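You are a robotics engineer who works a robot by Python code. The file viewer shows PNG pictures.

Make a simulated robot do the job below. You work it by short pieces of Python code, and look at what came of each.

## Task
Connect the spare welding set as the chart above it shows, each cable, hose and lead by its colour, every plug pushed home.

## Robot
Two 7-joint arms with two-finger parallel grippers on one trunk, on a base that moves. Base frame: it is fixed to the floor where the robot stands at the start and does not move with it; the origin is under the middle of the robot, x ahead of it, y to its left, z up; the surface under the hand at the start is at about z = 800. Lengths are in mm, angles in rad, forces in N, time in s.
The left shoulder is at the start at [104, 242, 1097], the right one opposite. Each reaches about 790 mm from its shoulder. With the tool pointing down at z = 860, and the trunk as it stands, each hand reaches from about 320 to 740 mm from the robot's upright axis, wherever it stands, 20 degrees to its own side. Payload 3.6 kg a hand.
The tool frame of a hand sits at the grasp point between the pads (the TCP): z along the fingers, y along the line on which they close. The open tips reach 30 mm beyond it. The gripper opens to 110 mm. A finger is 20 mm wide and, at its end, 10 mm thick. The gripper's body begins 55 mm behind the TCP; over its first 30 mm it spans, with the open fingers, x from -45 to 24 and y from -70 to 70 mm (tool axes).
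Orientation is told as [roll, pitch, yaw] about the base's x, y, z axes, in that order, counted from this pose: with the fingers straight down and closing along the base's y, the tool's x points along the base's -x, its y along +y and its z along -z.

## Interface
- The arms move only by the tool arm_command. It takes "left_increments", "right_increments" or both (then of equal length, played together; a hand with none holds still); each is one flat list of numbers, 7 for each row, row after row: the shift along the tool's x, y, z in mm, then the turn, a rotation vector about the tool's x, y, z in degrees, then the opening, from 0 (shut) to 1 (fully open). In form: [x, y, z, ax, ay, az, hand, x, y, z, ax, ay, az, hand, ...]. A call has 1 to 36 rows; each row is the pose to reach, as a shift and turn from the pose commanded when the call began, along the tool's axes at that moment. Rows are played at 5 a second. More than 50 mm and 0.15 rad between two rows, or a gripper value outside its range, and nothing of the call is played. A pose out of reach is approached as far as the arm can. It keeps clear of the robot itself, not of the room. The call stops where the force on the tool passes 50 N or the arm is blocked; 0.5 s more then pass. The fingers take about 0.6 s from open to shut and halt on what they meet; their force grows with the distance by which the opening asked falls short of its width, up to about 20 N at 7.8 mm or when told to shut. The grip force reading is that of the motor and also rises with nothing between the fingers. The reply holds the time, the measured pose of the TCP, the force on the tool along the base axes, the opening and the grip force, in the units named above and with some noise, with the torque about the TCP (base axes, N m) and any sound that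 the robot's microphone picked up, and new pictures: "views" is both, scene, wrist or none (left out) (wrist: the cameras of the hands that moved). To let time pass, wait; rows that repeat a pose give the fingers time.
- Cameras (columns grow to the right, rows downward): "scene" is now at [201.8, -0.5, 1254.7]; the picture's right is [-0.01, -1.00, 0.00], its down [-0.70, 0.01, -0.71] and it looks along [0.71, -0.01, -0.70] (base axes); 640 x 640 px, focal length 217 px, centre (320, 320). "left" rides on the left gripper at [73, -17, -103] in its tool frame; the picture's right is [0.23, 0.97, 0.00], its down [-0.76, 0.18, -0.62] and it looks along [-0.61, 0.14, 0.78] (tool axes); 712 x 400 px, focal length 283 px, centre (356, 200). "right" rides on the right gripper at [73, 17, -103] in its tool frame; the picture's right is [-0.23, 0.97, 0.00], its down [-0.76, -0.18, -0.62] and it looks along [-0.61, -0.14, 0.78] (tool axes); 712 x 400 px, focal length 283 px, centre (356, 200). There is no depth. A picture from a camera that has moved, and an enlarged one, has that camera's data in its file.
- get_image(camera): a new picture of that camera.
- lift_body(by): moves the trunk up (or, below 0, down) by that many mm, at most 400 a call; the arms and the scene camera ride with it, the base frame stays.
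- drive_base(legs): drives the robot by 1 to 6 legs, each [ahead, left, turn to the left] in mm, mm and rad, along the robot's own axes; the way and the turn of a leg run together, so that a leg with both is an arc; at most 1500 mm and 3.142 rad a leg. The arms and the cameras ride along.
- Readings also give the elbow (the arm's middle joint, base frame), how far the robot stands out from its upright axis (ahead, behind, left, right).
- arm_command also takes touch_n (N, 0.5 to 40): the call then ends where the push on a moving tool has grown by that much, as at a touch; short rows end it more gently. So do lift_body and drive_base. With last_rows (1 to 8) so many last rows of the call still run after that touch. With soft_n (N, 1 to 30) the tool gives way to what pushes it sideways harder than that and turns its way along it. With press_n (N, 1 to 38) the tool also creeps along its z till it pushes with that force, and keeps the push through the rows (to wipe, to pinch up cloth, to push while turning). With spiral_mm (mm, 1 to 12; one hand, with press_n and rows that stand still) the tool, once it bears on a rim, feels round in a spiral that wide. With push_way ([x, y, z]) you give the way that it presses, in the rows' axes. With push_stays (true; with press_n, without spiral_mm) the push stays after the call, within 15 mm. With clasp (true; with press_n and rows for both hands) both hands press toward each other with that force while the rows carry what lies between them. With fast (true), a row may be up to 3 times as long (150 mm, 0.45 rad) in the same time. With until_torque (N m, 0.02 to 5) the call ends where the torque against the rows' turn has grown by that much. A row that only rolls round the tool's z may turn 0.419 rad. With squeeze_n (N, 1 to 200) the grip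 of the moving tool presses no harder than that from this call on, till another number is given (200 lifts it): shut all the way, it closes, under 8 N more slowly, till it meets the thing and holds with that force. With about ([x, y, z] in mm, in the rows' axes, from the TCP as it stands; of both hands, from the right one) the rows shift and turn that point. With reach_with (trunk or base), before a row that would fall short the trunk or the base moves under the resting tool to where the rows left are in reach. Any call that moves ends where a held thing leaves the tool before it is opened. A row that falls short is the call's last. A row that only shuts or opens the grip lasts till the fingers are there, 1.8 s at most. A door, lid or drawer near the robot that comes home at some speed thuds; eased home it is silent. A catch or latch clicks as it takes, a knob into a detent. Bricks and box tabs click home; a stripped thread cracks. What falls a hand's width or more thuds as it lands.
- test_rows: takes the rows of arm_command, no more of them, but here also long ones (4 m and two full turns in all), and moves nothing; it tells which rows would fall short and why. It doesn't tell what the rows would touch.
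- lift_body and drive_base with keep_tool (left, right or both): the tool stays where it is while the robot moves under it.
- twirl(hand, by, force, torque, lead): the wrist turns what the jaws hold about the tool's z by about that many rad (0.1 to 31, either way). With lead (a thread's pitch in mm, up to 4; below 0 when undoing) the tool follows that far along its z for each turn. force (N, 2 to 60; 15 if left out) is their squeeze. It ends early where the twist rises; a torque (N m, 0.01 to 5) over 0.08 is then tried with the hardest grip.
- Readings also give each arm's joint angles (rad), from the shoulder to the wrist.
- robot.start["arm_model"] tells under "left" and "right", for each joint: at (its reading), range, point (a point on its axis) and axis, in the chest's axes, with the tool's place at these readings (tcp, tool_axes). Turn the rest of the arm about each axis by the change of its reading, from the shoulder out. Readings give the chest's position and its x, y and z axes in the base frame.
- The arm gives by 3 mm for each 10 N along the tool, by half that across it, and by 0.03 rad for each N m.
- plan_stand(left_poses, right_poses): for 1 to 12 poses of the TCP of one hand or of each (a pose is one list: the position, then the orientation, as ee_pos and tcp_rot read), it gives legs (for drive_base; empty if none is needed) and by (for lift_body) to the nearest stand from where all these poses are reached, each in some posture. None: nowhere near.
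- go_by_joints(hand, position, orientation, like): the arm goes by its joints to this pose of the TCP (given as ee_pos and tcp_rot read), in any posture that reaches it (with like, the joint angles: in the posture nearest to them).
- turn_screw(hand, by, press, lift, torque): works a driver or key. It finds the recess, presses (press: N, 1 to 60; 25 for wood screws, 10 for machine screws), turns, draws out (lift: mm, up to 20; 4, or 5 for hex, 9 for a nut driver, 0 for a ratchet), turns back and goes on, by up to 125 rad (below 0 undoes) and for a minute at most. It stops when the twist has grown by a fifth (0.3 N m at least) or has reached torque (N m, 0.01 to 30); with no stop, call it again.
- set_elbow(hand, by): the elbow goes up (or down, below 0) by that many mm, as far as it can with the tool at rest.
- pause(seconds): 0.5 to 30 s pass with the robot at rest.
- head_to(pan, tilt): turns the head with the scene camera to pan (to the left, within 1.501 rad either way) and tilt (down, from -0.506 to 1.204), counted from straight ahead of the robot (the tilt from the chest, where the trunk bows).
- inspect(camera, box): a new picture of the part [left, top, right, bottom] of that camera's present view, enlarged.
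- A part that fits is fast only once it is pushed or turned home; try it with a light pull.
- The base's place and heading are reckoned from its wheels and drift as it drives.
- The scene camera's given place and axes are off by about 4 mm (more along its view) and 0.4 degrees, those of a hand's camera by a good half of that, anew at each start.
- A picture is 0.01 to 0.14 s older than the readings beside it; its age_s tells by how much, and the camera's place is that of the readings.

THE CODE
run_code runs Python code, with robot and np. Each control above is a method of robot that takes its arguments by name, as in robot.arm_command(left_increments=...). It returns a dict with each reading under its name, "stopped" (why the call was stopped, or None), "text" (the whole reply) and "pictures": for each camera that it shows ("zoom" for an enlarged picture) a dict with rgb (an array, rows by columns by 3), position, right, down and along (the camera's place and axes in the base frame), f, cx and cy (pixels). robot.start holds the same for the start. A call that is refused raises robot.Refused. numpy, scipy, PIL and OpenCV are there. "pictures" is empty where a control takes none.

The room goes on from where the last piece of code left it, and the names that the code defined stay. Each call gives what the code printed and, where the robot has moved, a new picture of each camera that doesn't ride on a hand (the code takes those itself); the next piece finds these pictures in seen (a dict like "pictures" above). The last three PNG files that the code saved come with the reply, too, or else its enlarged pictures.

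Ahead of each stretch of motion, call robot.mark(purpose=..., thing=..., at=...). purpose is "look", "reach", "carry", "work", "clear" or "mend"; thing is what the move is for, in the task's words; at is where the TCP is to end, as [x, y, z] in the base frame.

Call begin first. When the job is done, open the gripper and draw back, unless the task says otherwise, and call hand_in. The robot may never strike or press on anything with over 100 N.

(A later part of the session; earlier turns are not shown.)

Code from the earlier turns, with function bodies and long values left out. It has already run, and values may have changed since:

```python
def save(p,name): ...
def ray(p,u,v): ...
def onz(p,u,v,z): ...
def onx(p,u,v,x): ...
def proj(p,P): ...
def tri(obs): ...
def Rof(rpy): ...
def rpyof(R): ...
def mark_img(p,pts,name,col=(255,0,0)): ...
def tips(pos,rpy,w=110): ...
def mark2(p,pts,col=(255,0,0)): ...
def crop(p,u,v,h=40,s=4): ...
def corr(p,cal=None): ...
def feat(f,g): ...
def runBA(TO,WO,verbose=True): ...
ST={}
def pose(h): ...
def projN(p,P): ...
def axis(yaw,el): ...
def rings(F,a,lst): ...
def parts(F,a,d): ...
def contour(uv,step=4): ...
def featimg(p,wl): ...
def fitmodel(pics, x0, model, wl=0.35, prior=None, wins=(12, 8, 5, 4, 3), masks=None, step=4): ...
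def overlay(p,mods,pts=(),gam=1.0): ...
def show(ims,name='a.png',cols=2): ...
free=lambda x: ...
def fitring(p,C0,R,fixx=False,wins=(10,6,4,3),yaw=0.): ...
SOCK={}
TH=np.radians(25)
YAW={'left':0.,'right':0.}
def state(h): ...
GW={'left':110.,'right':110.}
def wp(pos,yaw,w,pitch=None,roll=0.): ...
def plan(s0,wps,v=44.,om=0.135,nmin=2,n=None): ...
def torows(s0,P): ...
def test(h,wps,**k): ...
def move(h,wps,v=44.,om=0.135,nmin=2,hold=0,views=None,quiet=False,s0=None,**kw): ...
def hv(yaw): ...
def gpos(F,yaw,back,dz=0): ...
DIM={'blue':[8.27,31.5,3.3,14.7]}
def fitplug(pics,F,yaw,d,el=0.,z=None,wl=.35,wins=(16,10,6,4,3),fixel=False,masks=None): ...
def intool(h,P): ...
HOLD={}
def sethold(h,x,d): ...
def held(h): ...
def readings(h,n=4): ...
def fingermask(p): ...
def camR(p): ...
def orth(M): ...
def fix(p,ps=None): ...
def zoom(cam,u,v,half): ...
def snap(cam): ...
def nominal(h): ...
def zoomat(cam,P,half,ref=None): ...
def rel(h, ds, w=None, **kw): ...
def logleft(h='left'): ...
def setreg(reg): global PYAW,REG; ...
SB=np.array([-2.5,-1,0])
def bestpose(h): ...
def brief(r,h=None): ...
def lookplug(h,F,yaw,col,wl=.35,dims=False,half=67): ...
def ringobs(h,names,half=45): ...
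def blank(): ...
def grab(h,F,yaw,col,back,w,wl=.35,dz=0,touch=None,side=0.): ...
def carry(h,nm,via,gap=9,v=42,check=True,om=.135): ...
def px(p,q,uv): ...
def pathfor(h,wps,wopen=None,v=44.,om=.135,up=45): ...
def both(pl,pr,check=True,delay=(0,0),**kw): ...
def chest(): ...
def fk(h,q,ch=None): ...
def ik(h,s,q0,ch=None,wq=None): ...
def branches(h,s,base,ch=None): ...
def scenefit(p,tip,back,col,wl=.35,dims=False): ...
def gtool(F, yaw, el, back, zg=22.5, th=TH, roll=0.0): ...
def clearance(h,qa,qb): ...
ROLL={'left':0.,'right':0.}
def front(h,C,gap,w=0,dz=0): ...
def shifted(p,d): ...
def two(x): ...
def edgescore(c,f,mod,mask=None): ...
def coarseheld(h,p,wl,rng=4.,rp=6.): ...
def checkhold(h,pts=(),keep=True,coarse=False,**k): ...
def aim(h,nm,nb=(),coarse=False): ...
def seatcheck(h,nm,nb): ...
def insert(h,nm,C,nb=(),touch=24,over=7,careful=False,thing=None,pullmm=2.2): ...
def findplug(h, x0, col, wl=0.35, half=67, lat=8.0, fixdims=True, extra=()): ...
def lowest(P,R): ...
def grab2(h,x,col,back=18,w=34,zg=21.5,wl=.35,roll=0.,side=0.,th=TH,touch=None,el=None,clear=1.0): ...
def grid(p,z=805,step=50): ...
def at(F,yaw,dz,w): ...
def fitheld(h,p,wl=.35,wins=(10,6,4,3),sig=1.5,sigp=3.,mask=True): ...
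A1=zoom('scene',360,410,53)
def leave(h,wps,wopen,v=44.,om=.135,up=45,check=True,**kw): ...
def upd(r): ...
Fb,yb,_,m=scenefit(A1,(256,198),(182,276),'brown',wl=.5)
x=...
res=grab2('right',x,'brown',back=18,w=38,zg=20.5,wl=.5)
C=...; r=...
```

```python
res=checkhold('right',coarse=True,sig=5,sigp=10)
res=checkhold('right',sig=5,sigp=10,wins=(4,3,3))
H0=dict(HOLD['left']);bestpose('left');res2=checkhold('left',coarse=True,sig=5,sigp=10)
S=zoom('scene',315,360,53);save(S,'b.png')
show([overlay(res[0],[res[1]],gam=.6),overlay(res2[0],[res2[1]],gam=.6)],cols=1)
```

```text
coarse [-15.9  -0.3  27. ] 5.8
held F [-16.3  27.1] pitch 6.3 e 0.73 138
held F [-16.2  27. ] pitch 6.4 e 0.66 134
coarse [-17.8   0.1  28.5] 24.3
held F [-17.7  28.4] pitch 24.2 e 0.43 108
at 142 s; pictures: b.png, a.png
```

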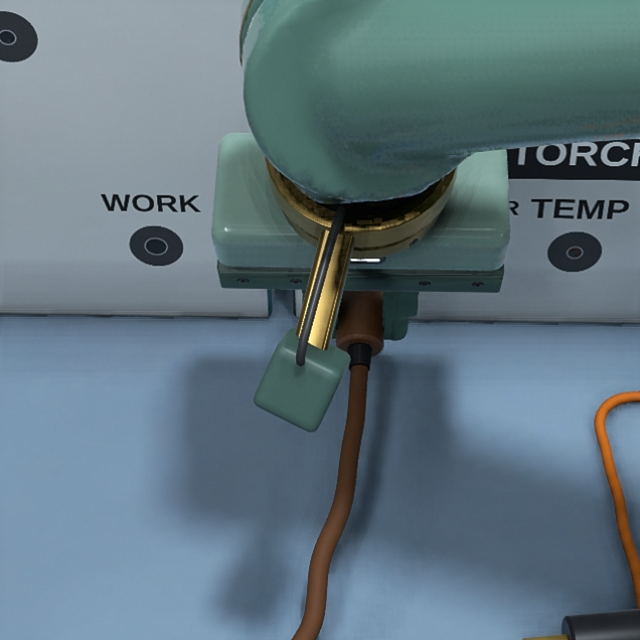

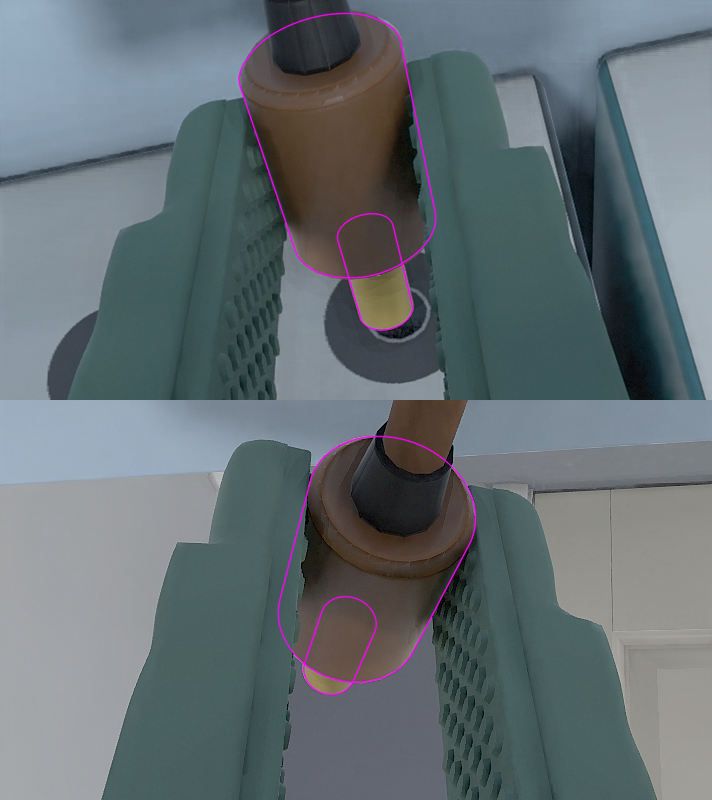

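```python
robot.mark(purpose='mend',thing='brown cable plug, tipped in the fingers',at=[715,206,832])
s0=state('right')
a=wp([718,206,858],0,0);b=wp([715,206,841.5],0,0);c=b.copy();c[6]=27;d=wp([715,206,835],0,27);e=wp([715,206,832.3],0,27)
Pl=np.vstack([plan(s0,[a,b],v=18),c,d,e])
r=upd(robot.arm_command(right_increments=torows(s0,Pl)));brief(r,'right');GW['right']=27
bestpose('right');P,R=pose('right')
x,U2=findplug('right',np.r_[P[0]+25,P[1],814,0,0],'brown',wl=.5,lat=7,half=60);print(intool('right',x[:3]))
```

```text
right t 149.1 pos [714.9, 206.7, 833.2] rot [0.005, -0.435, -0.001] F [0.9, -0.2, 0.9]  w 27.3 gf 1.0 q [1.91, 0.09, -2.06, 1.45, 1.6, -1.22, 1.87] elb [535.6, -35.4, 1129.1]
plug [739.  203.9 815.2] [-6.3 -4.6] 0.5 90
[-14.   -3.5  27. ]
at 149 s; pictures: scene, a.png
```

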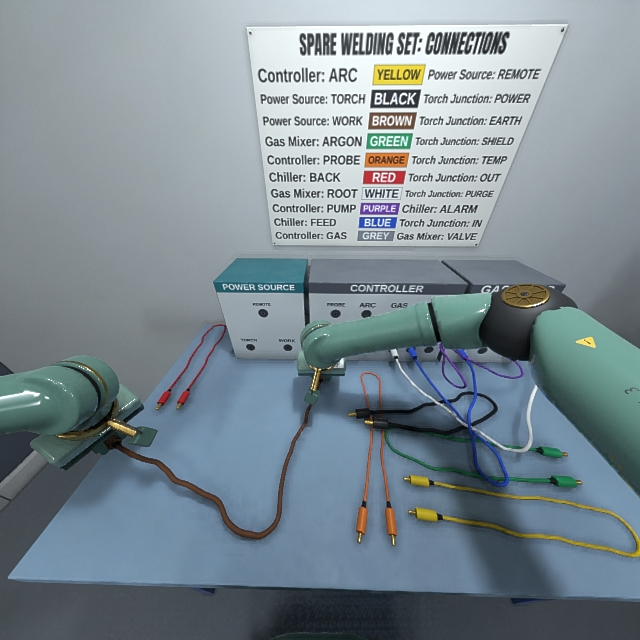

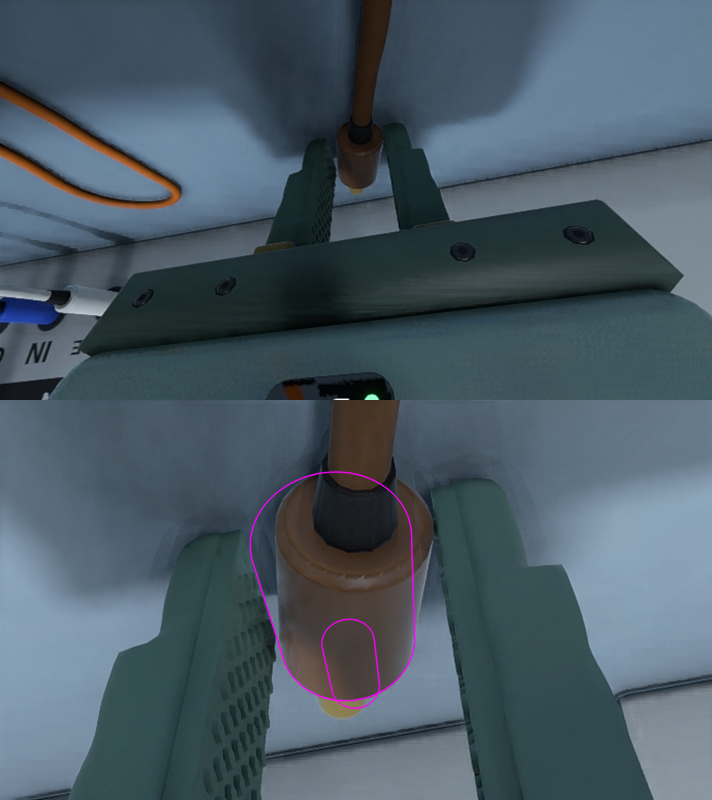

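```python
x,e,n=fitplug([U2],[740,202,814],np.radians(-16),DIM['brown'],wl=.5,wins=(16,10,6,4,3),masks=[fingermask(U2)]);print(x[:3],np.degrees(x[3:]),e,n,intool('right',x[:3]))
ax=(x[:3]-pose('right')[0])[0];dx=float(np.clip(ax-27.0,-4,3));print(ax,dx)
r=rel('right',[[dx,0,-.8],[dx,0,-.8]],w=[27,0]);bestpose('right')
HOLD['right'].update(F=np.array([-16.3,-.35,28.]),a=np.array([-np.cos(TH),0,np.sin(TH)]))
res=checkhold('right',coarse=True,sig=3,sigp=5)
if abs(ST['right_grip_width']-20.5)<1:
    robot.mark(purpose='carry',thing='brown cable plug to Torch Junction EARTH',at=front('right',SOCK['EARTH'],9)[:3].tolist())
    t=front('right',SOCK['EARTH'],8)
    r=move('right',[wp([718,206,858],0,0),t],v=18)
    C,ok=aim('right','EARTH',['WORK','TEMP'],coarse=True)
```

```text
[741.  203.1 814.5] [-13.8   0. ] 0.42018000963889685 137 [-15.6  -4.3  28.5]
26.185887207454925 -0.8141127925450746
right t 150.0 pos [713.3, 207.2, 832.4] rot [0.004, -0.435, -0.003] F [-1.1, -0.6, 2.0] None M [0.02, 0.06, -0.02] w 20.4 | None []
coarse [-18.3  -0.3  30. ] 22.0
held F [-17.9  29.6] pitch 24.2 e 0.51 120
right t 151.5 pos [741.9, 206.3, 873.3] rot [-0.001, -0.426, -0.004] F [-0.6, 1.2, -0.4]  w 20.4 gf 20.1 q [1.95, 0.09, -2.0, 1.35, 1.73, -1.28, 1.74] elb [534.4, -34.4, 1143.0]
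   rows 5 err [ 1.4 -0.8  1.1]
coarse [-17.9  -0.3  29.6] 24.2
held F [-18.1  29.6] pitch 24.2 e 0.55 103
WORK [796.5 306.1 851.8] d [ 0.8  1.3 -0.8] 0.08 72
TEMP [794.3 100.9 852.4] d [-0.  -1.7 -0.2] 0.06 72
EARTH ring [794.8 206.  852.5] 0.06 28 | from neighbours [795.4 206.1 852.1] | map [795.  206.4 852.6] | tip [788.6 205.1 854.3]
  use [795.1 206.1 852.3] tip->hole [ 6.5  1.  -2. ] OK
at 151 s; pictures: scene, a.png
```

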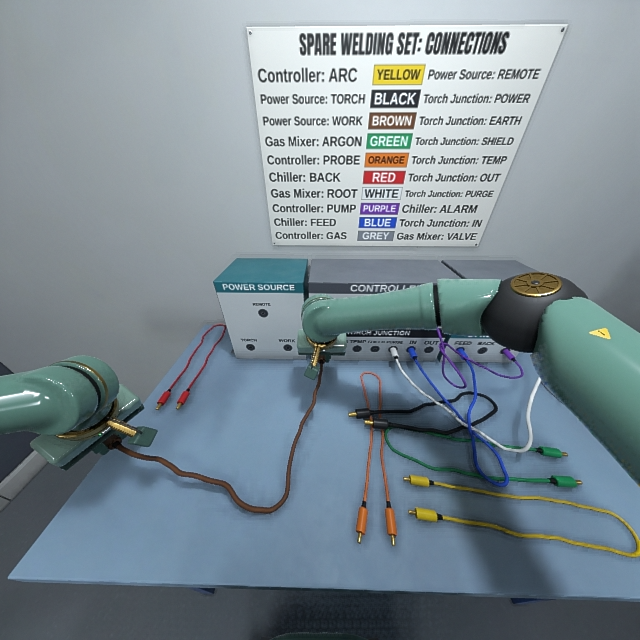

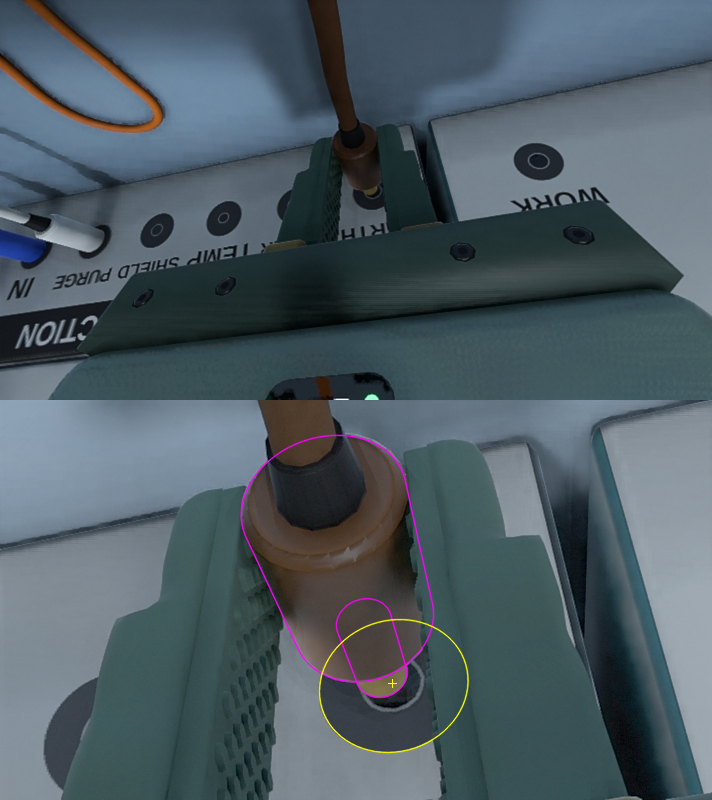

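```python
r=insert('right','EARTH',C,['WORK','TEMP'],touch=28,over=8)
```

```text
right t 154.0 pos [765.3, 206.6, 873.9] rot [-0.005, -0.41, -0.005] F [-18.6, -2.8, 2.8]  w 20.5 gf 20.0 q [1.9, 0.04, -1.96, 1.17, 1.78, -1.29, 1.6] elb [536.7, -22.1, 1125.5]
  STOP: None ['heard: snap']
  gap to panel 1.3
right t 154.8 pos [766.1, 206.8, 871.4] rot [0.001, -0.43, -0.008] F [5.4, 0.7, 1.4] [5.09, 0.84, 2.39] M [-0.01, -0.24, -0.03] w 20.4 | None []
held F [-17.9  29.1] pitch 23.9 e 0.54 97
WORK [796.4 306.3 852. ] d [ 0.7  1.5 -0.6] 0.07 72
TEMP [794.3 101.1 852.3] d [-0.  -1.5 -0.3] 0.07 72
  face - socket [-1.3 -0.   0.7]
at 155 s; pictures: scene, a.png
```

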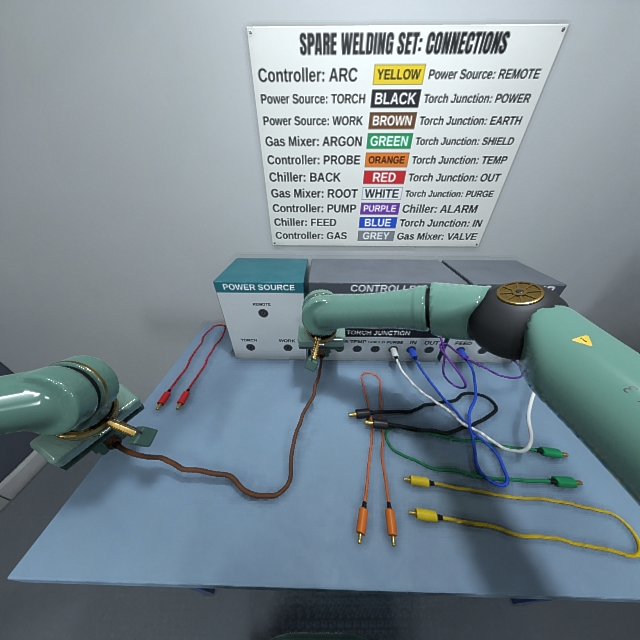

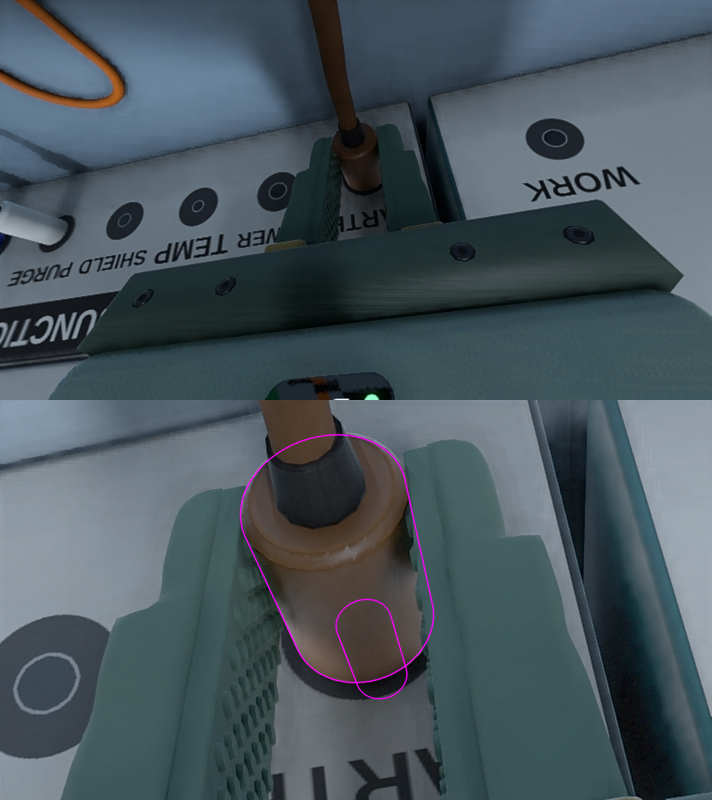

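```python
A1=zoom('scene',365,415,53)
c=corr(A1)
DIM['black']=[10.9,31.5,4.45,17.8]
Fk1,yk1,_,m1=scenefit(A1,px(A1,A1,proj(c,np.array([609,146,814])-SB)),px(A1,A1,proj(c,np.array([614,97,814])-SB)),'black',wl=.9)
show([overlay(A1,[m1])],'b.png')
def pathfor(h,wps,wopen=None,v=44.,om=.135,up=45):
    s0=state(h)
    if wopen is None: return s0,plan(s0,wps,v,om)
    f=np.array(ST.get(h+'_mean force') or ST[h+'_contact_force'],float);s0[:3]-=np.clip(f/2.0,-4,4)*(np.linalg.norm(f)>2.5)
    R=Rof(s0[3:6]);s1=s0.copy();s1[6]=wopen;a=s1.copy();a[:3]-=R[:,2]*up
    return s0,np.vstack([s1,plan(s1,[a]+list(wps),v,om)])
def carrywps(h,nm,via,gap=9):
    t=front(h,SOCK[nm],gap);ref=via[-1][5];t[5]+=2*np.pi*np.round((ref-t[5])/(2*np.pi));a=t.copy();a[:3]+=[-22,0,7];return list(via)+[a,t]
bestpose('left')
robot.mark(purpose='carry',thing='brown cable plug to Power Source WORK',at=front('left',SOCK['WORK'],9)[:3].tolist())
pl=pathfor('left',carrywps('left','WORK',[wp([580,490,905],.8,0),wp([660,365,905],.3,0)]),v=34)
pr=pathfor('right',[wp([660,140,925],.7,34),wp(gpos(Fk1,yk1,17,50),yk1,31)],wopen=32)
r=both(pl,pr,delay=(2,0))
if r: C,ok=aim('left','WORK',['TORCH','POWER'],coarse=True)
```

```text
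black F [610.6 124.8 813.9] yaw 97.3 e 0.48 78
left t 159.4 pos [739.6, 302.7, 871.4] rot [0.0, -0.431, -0.004] F [-0.4, -0.3, -0.2]  w 20.5 gf 20.5 q [1.78, 0.42, -1.74, 1.56, 1.56, -1.46, 1.66] elb [515.9, 549.4, 1096.5]
right t 159.4 pos [613.7, 98.9, 883.1] rot [0.011, -0.436, 1.693] F [0.3, 0.1, 0.8]  w 31.6 gf 0.1 q [1.76, 0.74, -1.69, 1.85, 2.14, -1.28, -0.3] elb [469.5, -225.4, 1095.6]
rows 17
coarse [-17.7   0.1  28.4] 24.2
held F [-17.9  28.6] pitch 24.0 e 0.54 108
TORCH [796.  416.8 852.3] d [-0.5  2.7 -0.3] 0.18 72
POWER [795.2 153.6 852.2] d [ 0.5 -0.9 -0.4] 0.12 72
WORK ring [790.1 304.9 854.7] 0.52 31 | from neighbours [795.7 305.8 852.3] | map [795.7 304.9 852.6] | tip [785.9 303.2 852.8]
  use [795.7 305.8 852.3] tip->hole [ 9.8  2.5 -0.5] UNSURE
at 159 s; pictures: scene, b.png, a.png
```

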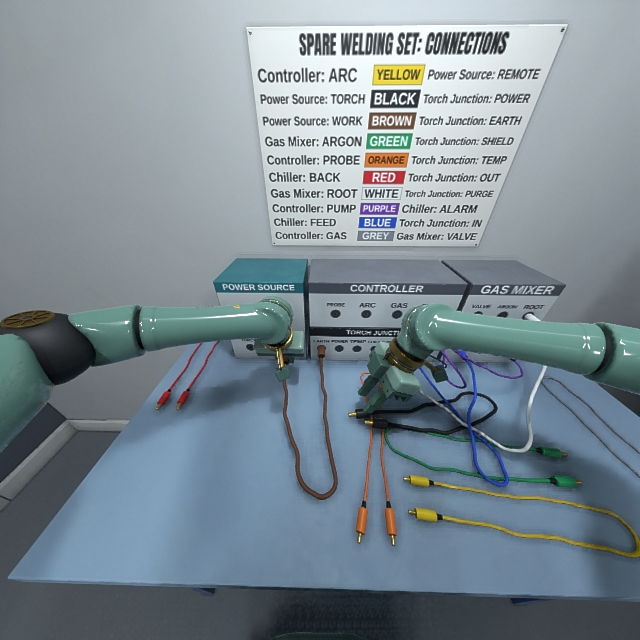

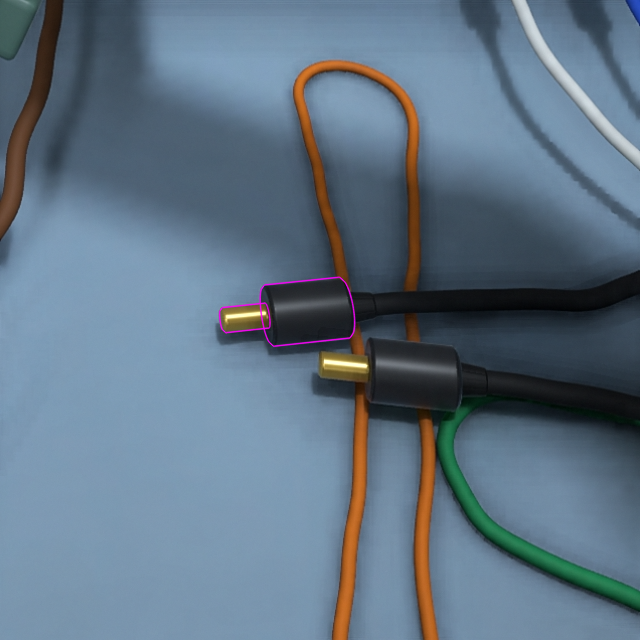

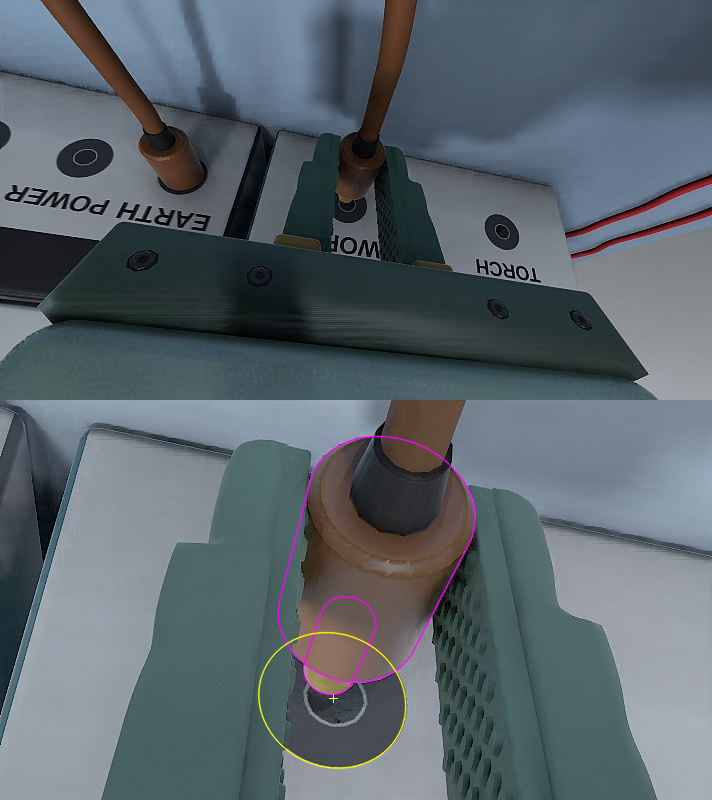

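```python
r=insert('left','WORK',C+[0,.3,0],['TORCH','POWER'],touch=28,over=8)
import shutil;shutil.copy('a.png','b.png')
x,U2=findplug('right',np.r_[Fk1,yk1,0],'black',wl=.9,lat=5)
xk,e,n=fitplug([U2],[590,88,819],np.radians(82),DIM['black'],wl=.9,wins=(25,14,8,5,4));print('black2',xk[:3],np.degrees(xk[3:]),e,n)
tip=xk[:3]+axis(*xk[3:5])*DIM['black'][3]-x[:3];print('pin tip axial,lat',tip@hv(x[3]),tip@hv(x[3]+np.pi/2))
```

```text
left t 162.0 pos [767.1, 308.0, 872.1] rot [-0.002, -0.398, -0.015] F [-23.8, 0.3, 1.4]  w 20.6 gf 19.2 q [1.75, 0.37, -1.7, 1.38, 1.62, -1.44, 1.5] elb [519.6, 534.5, 1088.8]
  STOP: None ['heard: snap']
  gap to panel 1.1
left t 162.9 pos [765.7, 306.0, 870.8] rot [0.0, -0.423, -0.017] F [6.3, -2.6, 1.2] [6.03, -2.6, 0.56] M [-0.03, -0.11, -0.05] w 20.5 | None []
held F [-17.8  28.1] pitch 23.0 e 0.39 103
TORCH [795.2 416.8 852.7] d [-1.3  2.8  0.1] 0.14 72
POWER [794.  153.6 852.5] d [-0.7 -0.9 -0.1] 0.13 72
  face - socket [-0.6  0.3  0.3]
plug [612.1 125.7 813.2] [96.9  0.4] 0.44 127
black2 [588.7  89.6 819.8] [83.8 -1.5] 0.33398732292934497 108
pin tip axial,lat -15.73430076754771 23.57067862553269
at 163 s; pictures: scene, b.png, a.png
```

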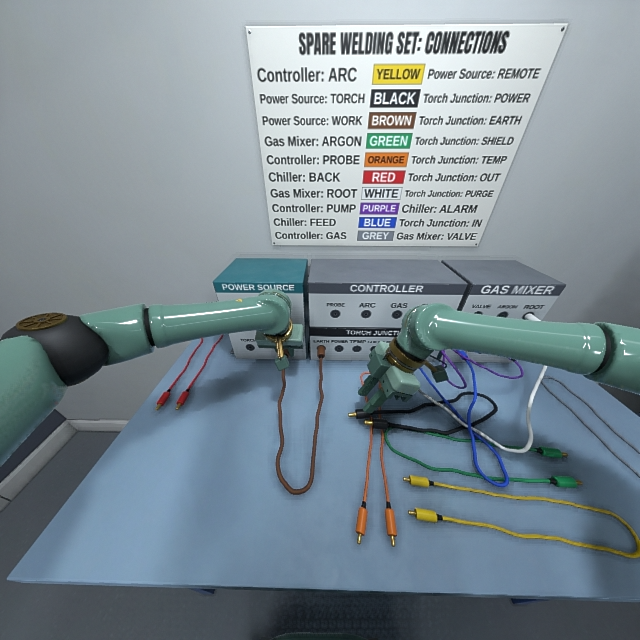

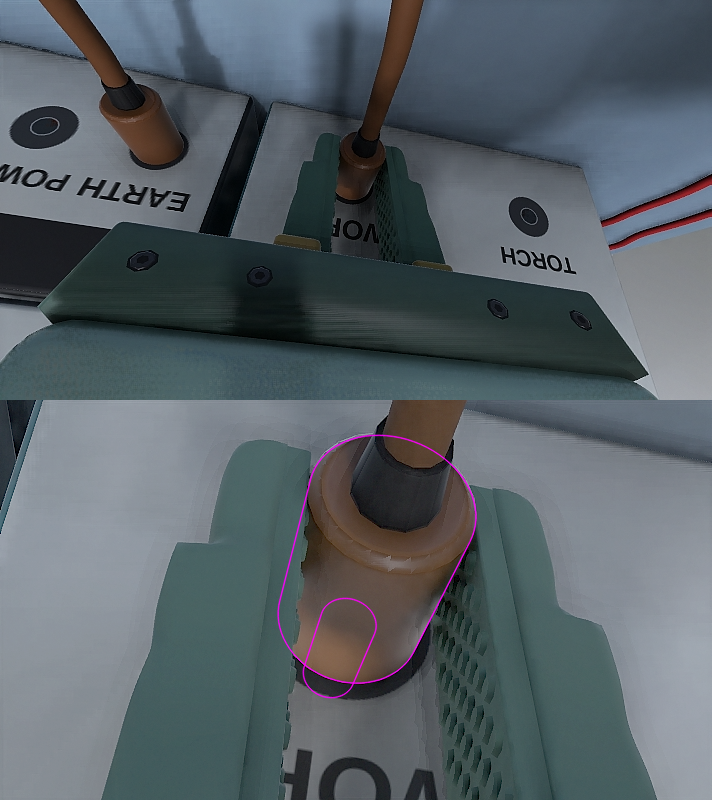

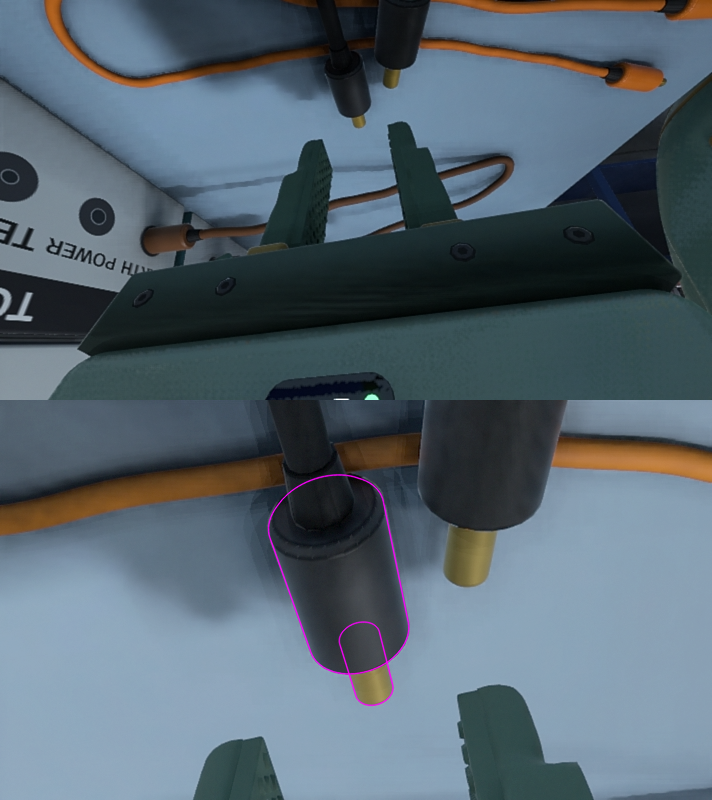

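```python
robot.mark(purpose='reach',thing='black cable plug',at=[615,99,833])
x[4]=0;x[2]=813.9
res=grab2('right',x,'black',back=17.5,w=31,zg=20.3,wl=.9,side=-2.5,touch=6,clear=0.5)
```

```text
TCP [617.7 100.1 832.4] lifted 0.1
right t 165.4 pos [616.3, 99.6, 831.8] rot [0.003, -0.436, 1.694] F [-1.1, -1.8, 3.3]  w 31.1 gf 0.0 q [1.65, 0.72, -1.7, 1.8, 2.02, -1.2, -0.36] elb [475.1, -219.6, 1065.8]
right t 166.1 pos [616.4, 99.6, 831.8] rot [0.0, -0.436, 1.695] F [1.1, 0.1, 2.3] [0.29, -0.8, 3.11] M [0.03, -0.02, 0.0] w 20.8 | None []
expected [-15.8  -0.3  27.8]
coarse [-15.8  -0.3  27.8] 25.0
held F [-14.9  26.8] pitch 24.7 e 0.59 130
at 166 s; pictures: scene, a.png
```

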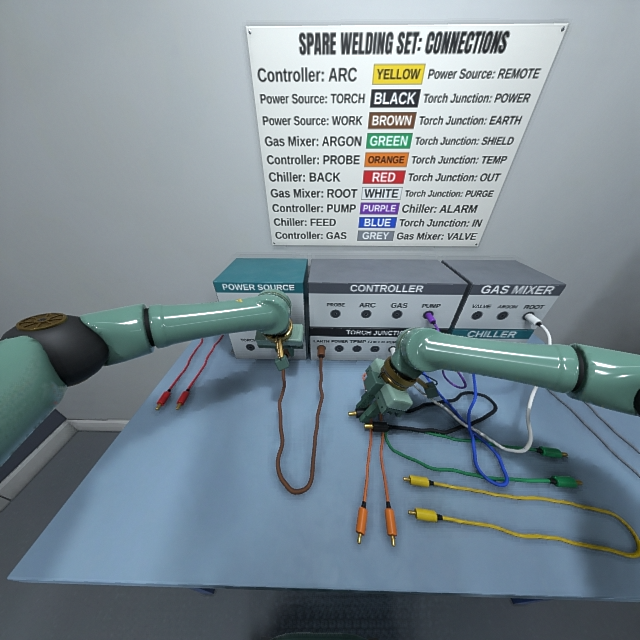

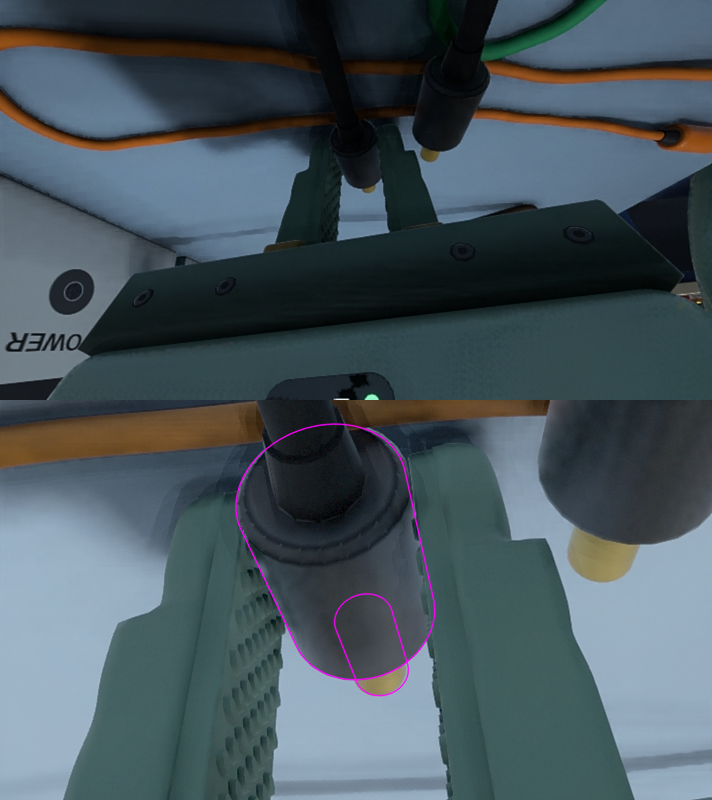

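```python
DIM['black']=[11.1,31.6,4.5,18.0];HOLD['right']['d']=DIM['black'];res=checkhold('right')
robot.mark(purpose='carry',thing='black cable plug to Torch Junction POWER',at=front('right',SOCK['POWER'],9)[:3].tolist())
pl=pathfor('left',[wp([660,420,990],-.6,34),wp([600,560,1030],-1.5,34)],wopen=32)
pr=pathfor('right',carrywps('right','POWER',[wp([622,102,868],1.6,0),wp([668,135,890],.7,0)]),v=30,om=.12)
r=both(pl,pr,delay=(0,1))
if r: C,ok=aim('right','POWER',['TEMP','SHIELD','WORK'][:2],coarse=True)
```

```text
held F [-15.4  27.7] pitch 24.2 e 0.79 130
left t 170.6 pos [601.5, 558.5, 1032.3] rot [-0.007, -0.436, -1.489] F [-0.7, -0.5, -0.3]  w 34.2 gf 0.0 q [1.86, 1.27, -1.34, 1.73, 2.67, -1.99, -0.3] elb [335.3, 736.0, 1123.6]
right t 170.6 pos [742.4, 155.2, 873.2] rot [0.001, -0.427, -0.003] F [-0.1, -1.0, -0.2]  w 20.4 gf 20.5 q [1.9, 0.26, -1.91, 1.47, 1.65, -1.35, 1.72] elb [528.6, -90.3, 1128.4]
rows 18
coarse [-16.4  -0.3  27.7] 18.2
held F [-17.3  28.8] pitch 18.6 e 1.04 100
TEMP [793.  101.4 852.6] d [-1.3 -1.2  0. ] 0.06 30
SHIELD [792.2  49.1 852.9] d [-1.7 -1.4  0.3] 0.16 72
POWER ring [793.5 153.9 852.6] 0.1 32 | from neighbours [793.2 153.2 852.8] | map [794.7 154.5 852.6] | tip [787.2 154.9 857. ]
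  use [793.3 153.6 852.7] tip->hole [ 6.1 -1.3 -4.3] OK
at 171 s; pictures: scene, a.png
```

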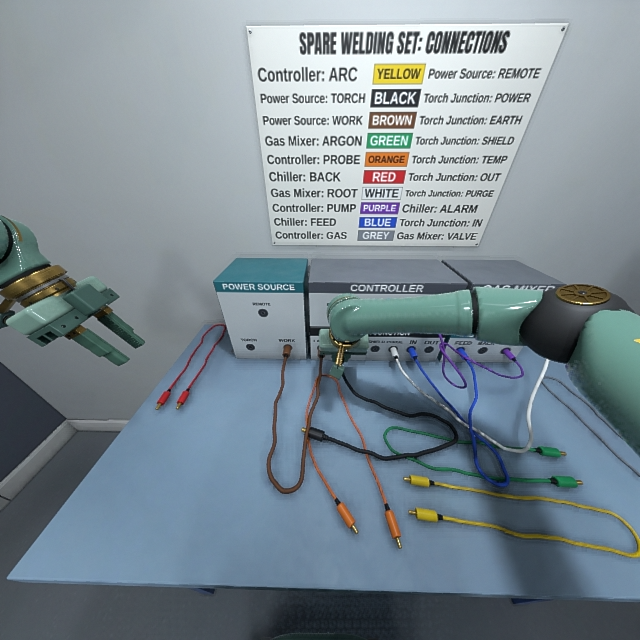

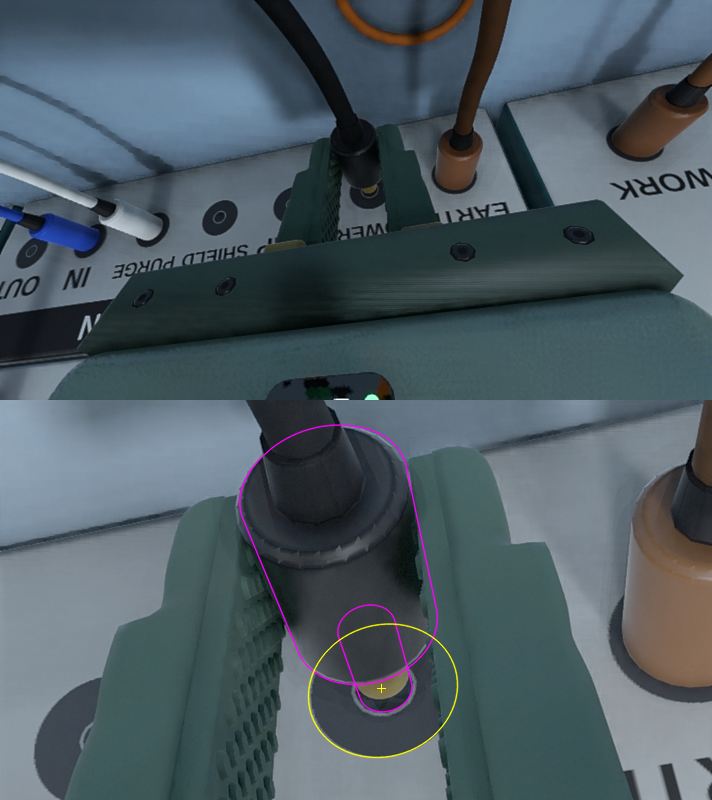

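```python
DIM['black']=[10.93,31.3,4.4,18.0]
HOLD['right'].update(F=np.array([-15.3,-.35,27.5]),a=np.array([-np.cos(.425),0,np.sin(.425)]),d=DIM['black'])
res=checkhold('right',wins=(5,4,3,3),sig=1.5,pts=[C])
print(held('right'),C)
A1=zoom('scene',335,450,75);save(A1,'b.png')
```

```text
held F [-15.1  27.2] pitch 24.5 e 0.68 105
(array([766.6, 154.9, 855.7]), np.float64(-0.0029667069766902776), np.float64(-0.0006795805006767632)) [793.3 153.6 852.7]
at 171 s; pictures: a.png, b.png
```

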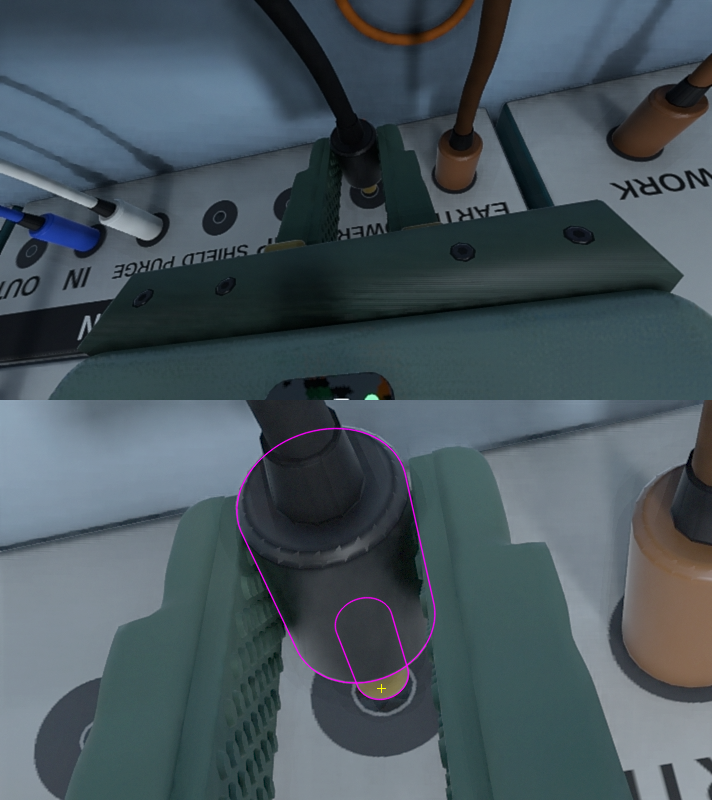

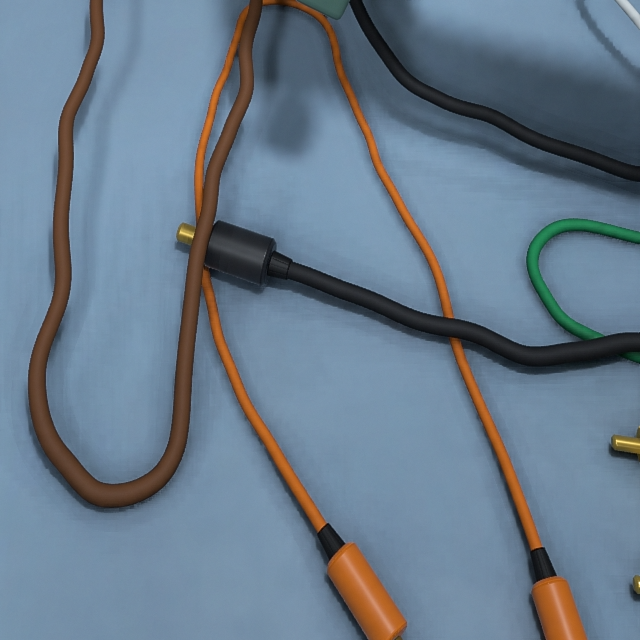

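```python
r=insert('right','POWER',C+[0,0,.4],['TEMP','SHIELD'],touch=28,over=8)
A1=zoom('scene',325,435,53);save(A1,'b.png')
```

```text
right t 173.1 pos [769.7, 155.1, 871.6] rot [-0.002, -0.417, -0.01] F [-19.8, -5.8, 3.3]  w 20.4 gf 20.0 q [1.86, 0.21, -1.88, 1.3, 1.68, -1.34, 1.6] elb [535.8, -73.6, 1116.7]
  STOP: None ['heard: snap']
  gap to panel -0.4
right t 174.0 pos [768.6, 154.1, 870.7] rot [0.0, -0.433, -0.012] F [7.6, -1.0, 1.3] [6.74, -1.23, 1.22] M [-0.04, -0.24, 0.09] w 20.4 | None []
held F [-14.9  26.8] pitch 24.7 e 0.69 101
TEMP [793.6 101.6 852.2] d [-0.7 -1.  -0.4] 0.06 58
SHIELD [792.6  49.4 852.5] d [-1.3 -1.1 -0.1] 0.2 72
  face - socket [-0.3  0.8  0.4]
at 174 s; pictures: scene, a.png, b.png
```

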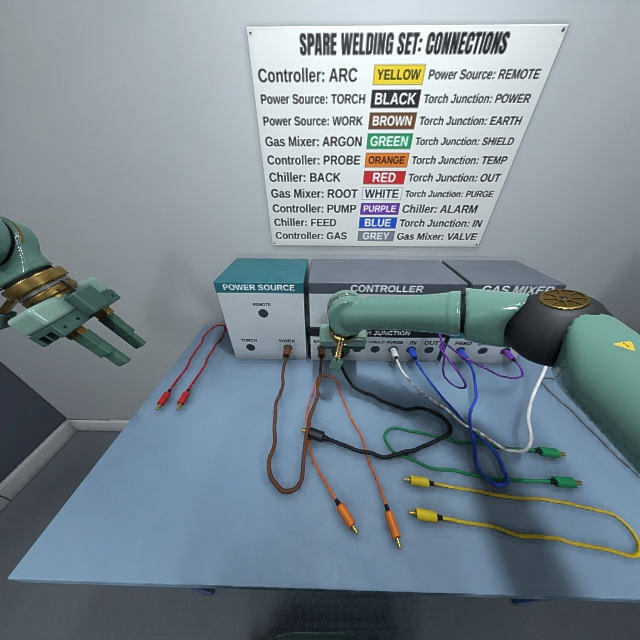

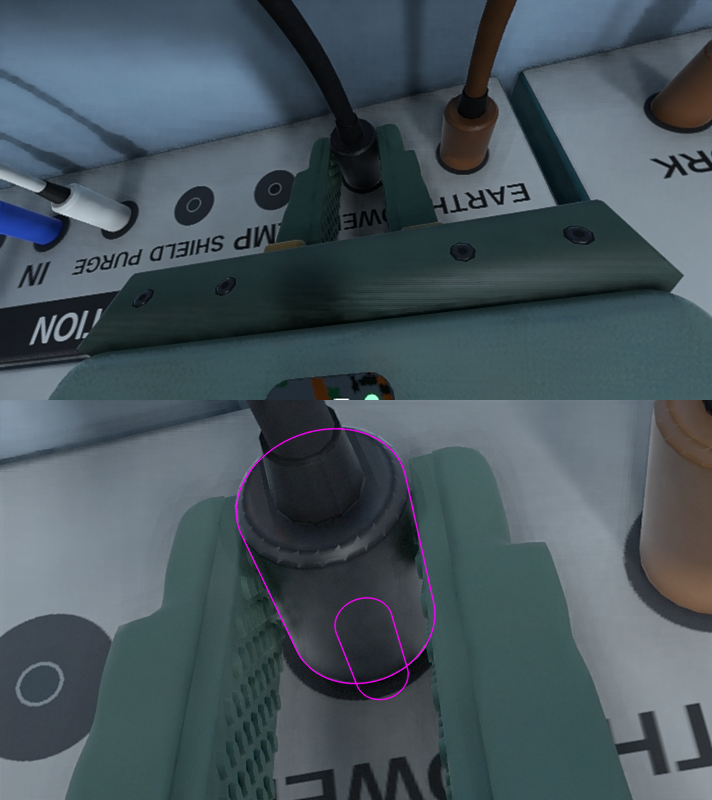

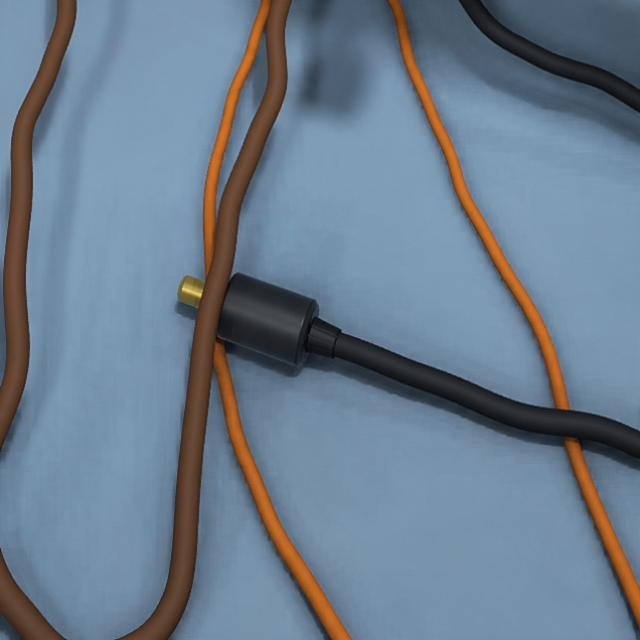

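```python
Fk,yk,_,m=scenefit(A1,(180,289),(310,334),'black',wl=.9)
robot.mark(purpose='reach',thing='second black cable plug',at=gpos(Fk,yk,19).tolist())
r=leave('right',[wp([650,165,925],.6,36),wp(gpos(Fk,yk,19,50),yk,38)],31)
if r: x,U2=findplug('right',np.r_[Fk,yk,0],'black',wl=.9,lat=5)
```

```text
black F [566.7 231.1 813.9] yaw 70.9 e 0.27 75
right t 177.7 pos [556.7, 203.5, 883.4] rot [0.017, -0.434, 1.229] F [0.8, 0.5, 0.8]  w 36.8 gf 0.0 q [1.8, 0.49, -1.76, 2.08, 1.64, -1.17, 0.75] elb [509.2, -159.6, 1104.2]
   rows 13 err [-0.6 -0.4  1.4]
plug [568.7 231.4 814.1] [70.6  3.9] 0.8 110
at 178 s; pictures: scene, a.png
```

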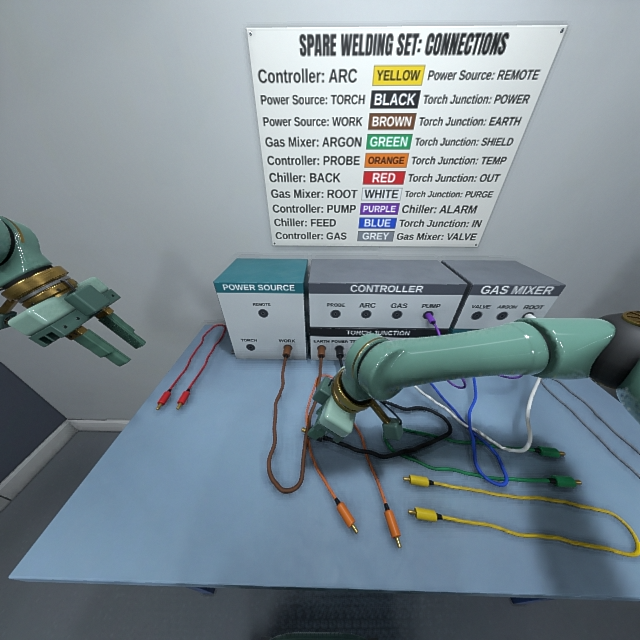

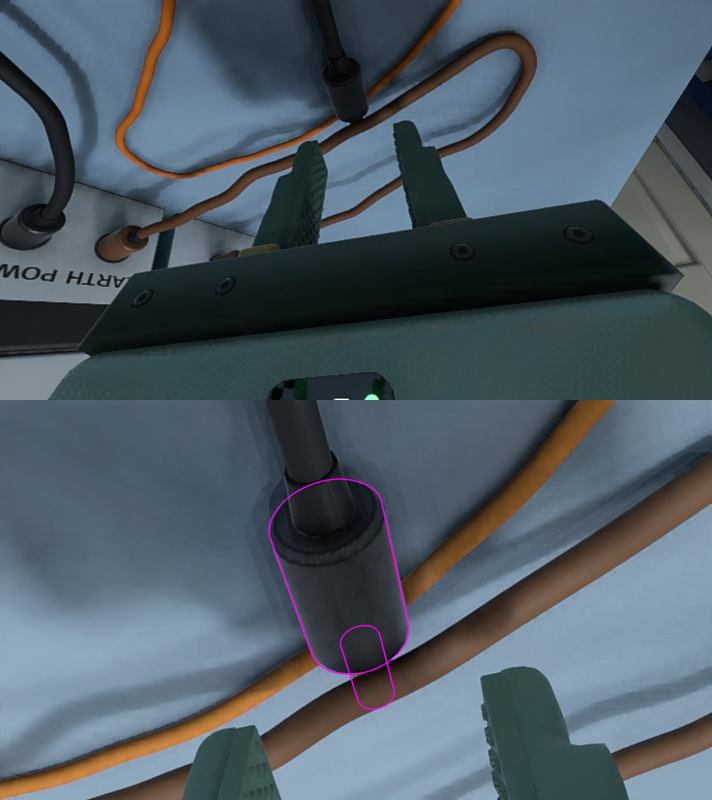

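```python
x[4]=0;x[2]=813.9
res=grab2('right',x,'black',back=19,w=32,zg=20.3,wl=.9,touch=6,clear=1.0)
if res is not None and abs(ST['right_grip_width']-20.5)<1:
    robot.mark(purpose='carry',thing='second black cable plug to Power Source TORCH',at=front('right',SOCK['TORCH'],9)[:3].tolist())
    s0=state('right');yk=s0[5];b=s0[:3]-hv(yk)*20+[0,0,5]
    r=move('right',[wp(b,yk,0),wp(b+[0,0,45],yk,0),wp([570,215,945],yk-.15,0)],v=26)
    res=checkhold('right',coarse=True)
    print(robot.plan_stand(right_poses=[[float(v) for v in front('right',SOCK['TORCH'],-25)[:6]]]))
```

```text
TCP [559.5 205.4 832.9] lifted 0.6
right t 180.1 pos [560.5, 206.6, 848.6] rot [0.0, -0.438, 1.237] F [-0.2, 1.2, 2.7]  w 32.7 gf 0.0 q [1.72, 0.47, -1.79, 2.04, 1.53, -1.14, 0.74] elb [514.3, -152.4, 1079.5]
  STOP: stopped in row 4 (right hand): the force on the tool changed by as much as was asked; the commanded pose now lies on the row's line, as far along as the tool got []
at 180 s; pictures: scene, a.png
```

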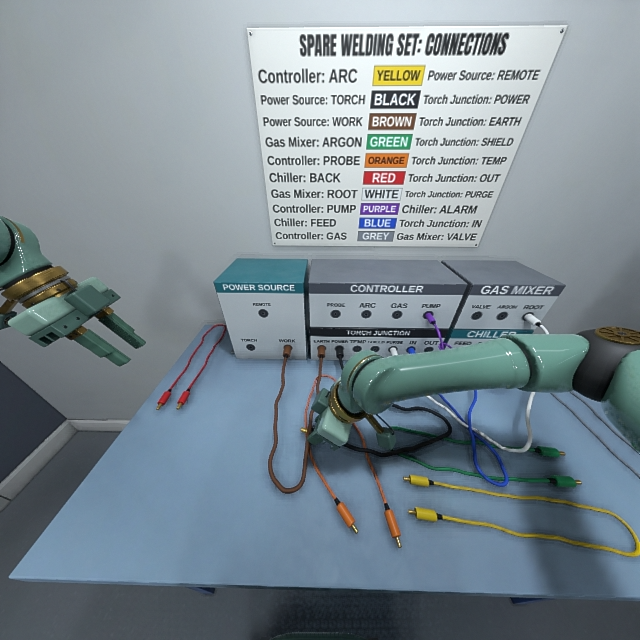

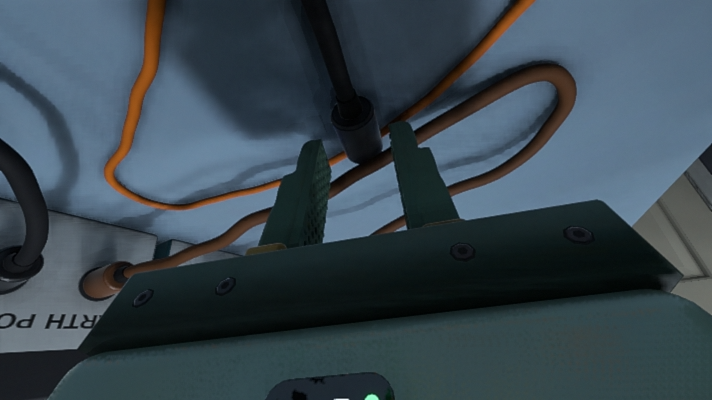

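```python
x2,U2=findplug('right',x,'black',wl=.9,lat=5,half=55);print(intool('right',x2[:3]))
S=zoom('scene',330,425,53)
show([overlay(U2,[],gam=.55)],'a.png');save(S,'b.png')
```

```text
plug [568.2 231.7 814.4] [71.7 -1.4] 0.44 120
[-9.2  1.2 42.4]
at 180 s; pictures: a.png, b.png
```

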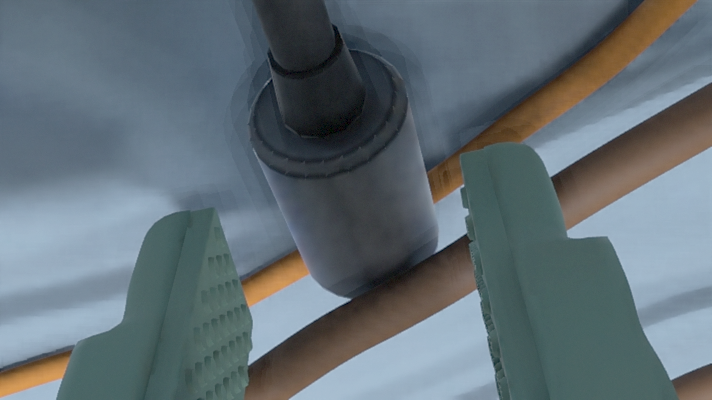

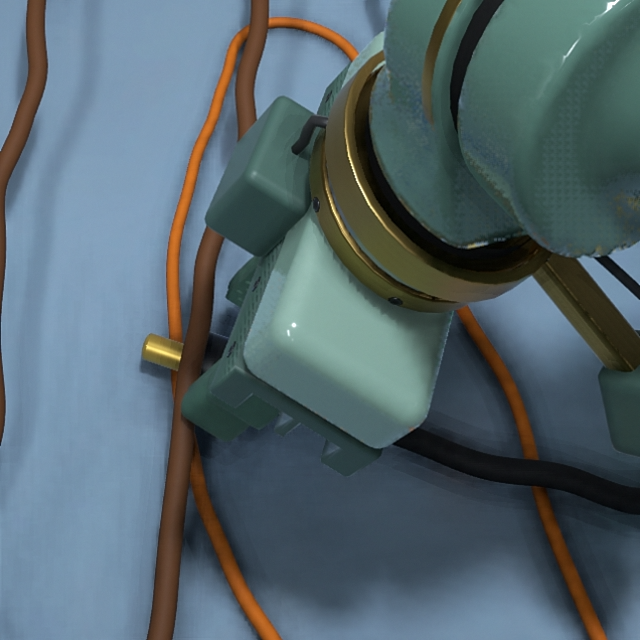

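```python
f=hv(x[3]);l=hv(x[3]+np.pi/2);dz=832.8-pose('right')[0][2]
ds=[-f*5.5-l*1.5+[0,0,1],-f*5.5-l*1.5+[0,0,-5],-f*5.5-l*1.5+[0,0,-11],-f*4.5-l*.5+[0,0,dz],-f*.5+l*.5+[0,0,dz]]
r=rel('right',ds,touch_n=7)
if not r['stopped']:
    r=rel('right',[[0,0,0]],w=0);bestpose('right')
    HOLD['right']=dict(F=np.array([-17,-.35,28.8]),a=np.array([-np.cos(TH),0,np.sin(TH)]),d=DIM['black'],wl=.9,col='black')
    res=checkhold('right',coarse=True,sig=2)
else: show([snap('right')['rgb']])
```

```text
right t 181.4 pos [560.8, 199.7, 847.5] rot [0.0, -0.441, 1.235] F [0.2, 1.2, 1.9] None M [0.03, -0.01, -0.01] w 32.9 | stopped in row 3 (right hand): the force on the tool changed by as much as was asked; the commanded pose now lies on the row's line, as far along as the tool got []
at 181 s; pictures: scene, a.png
```

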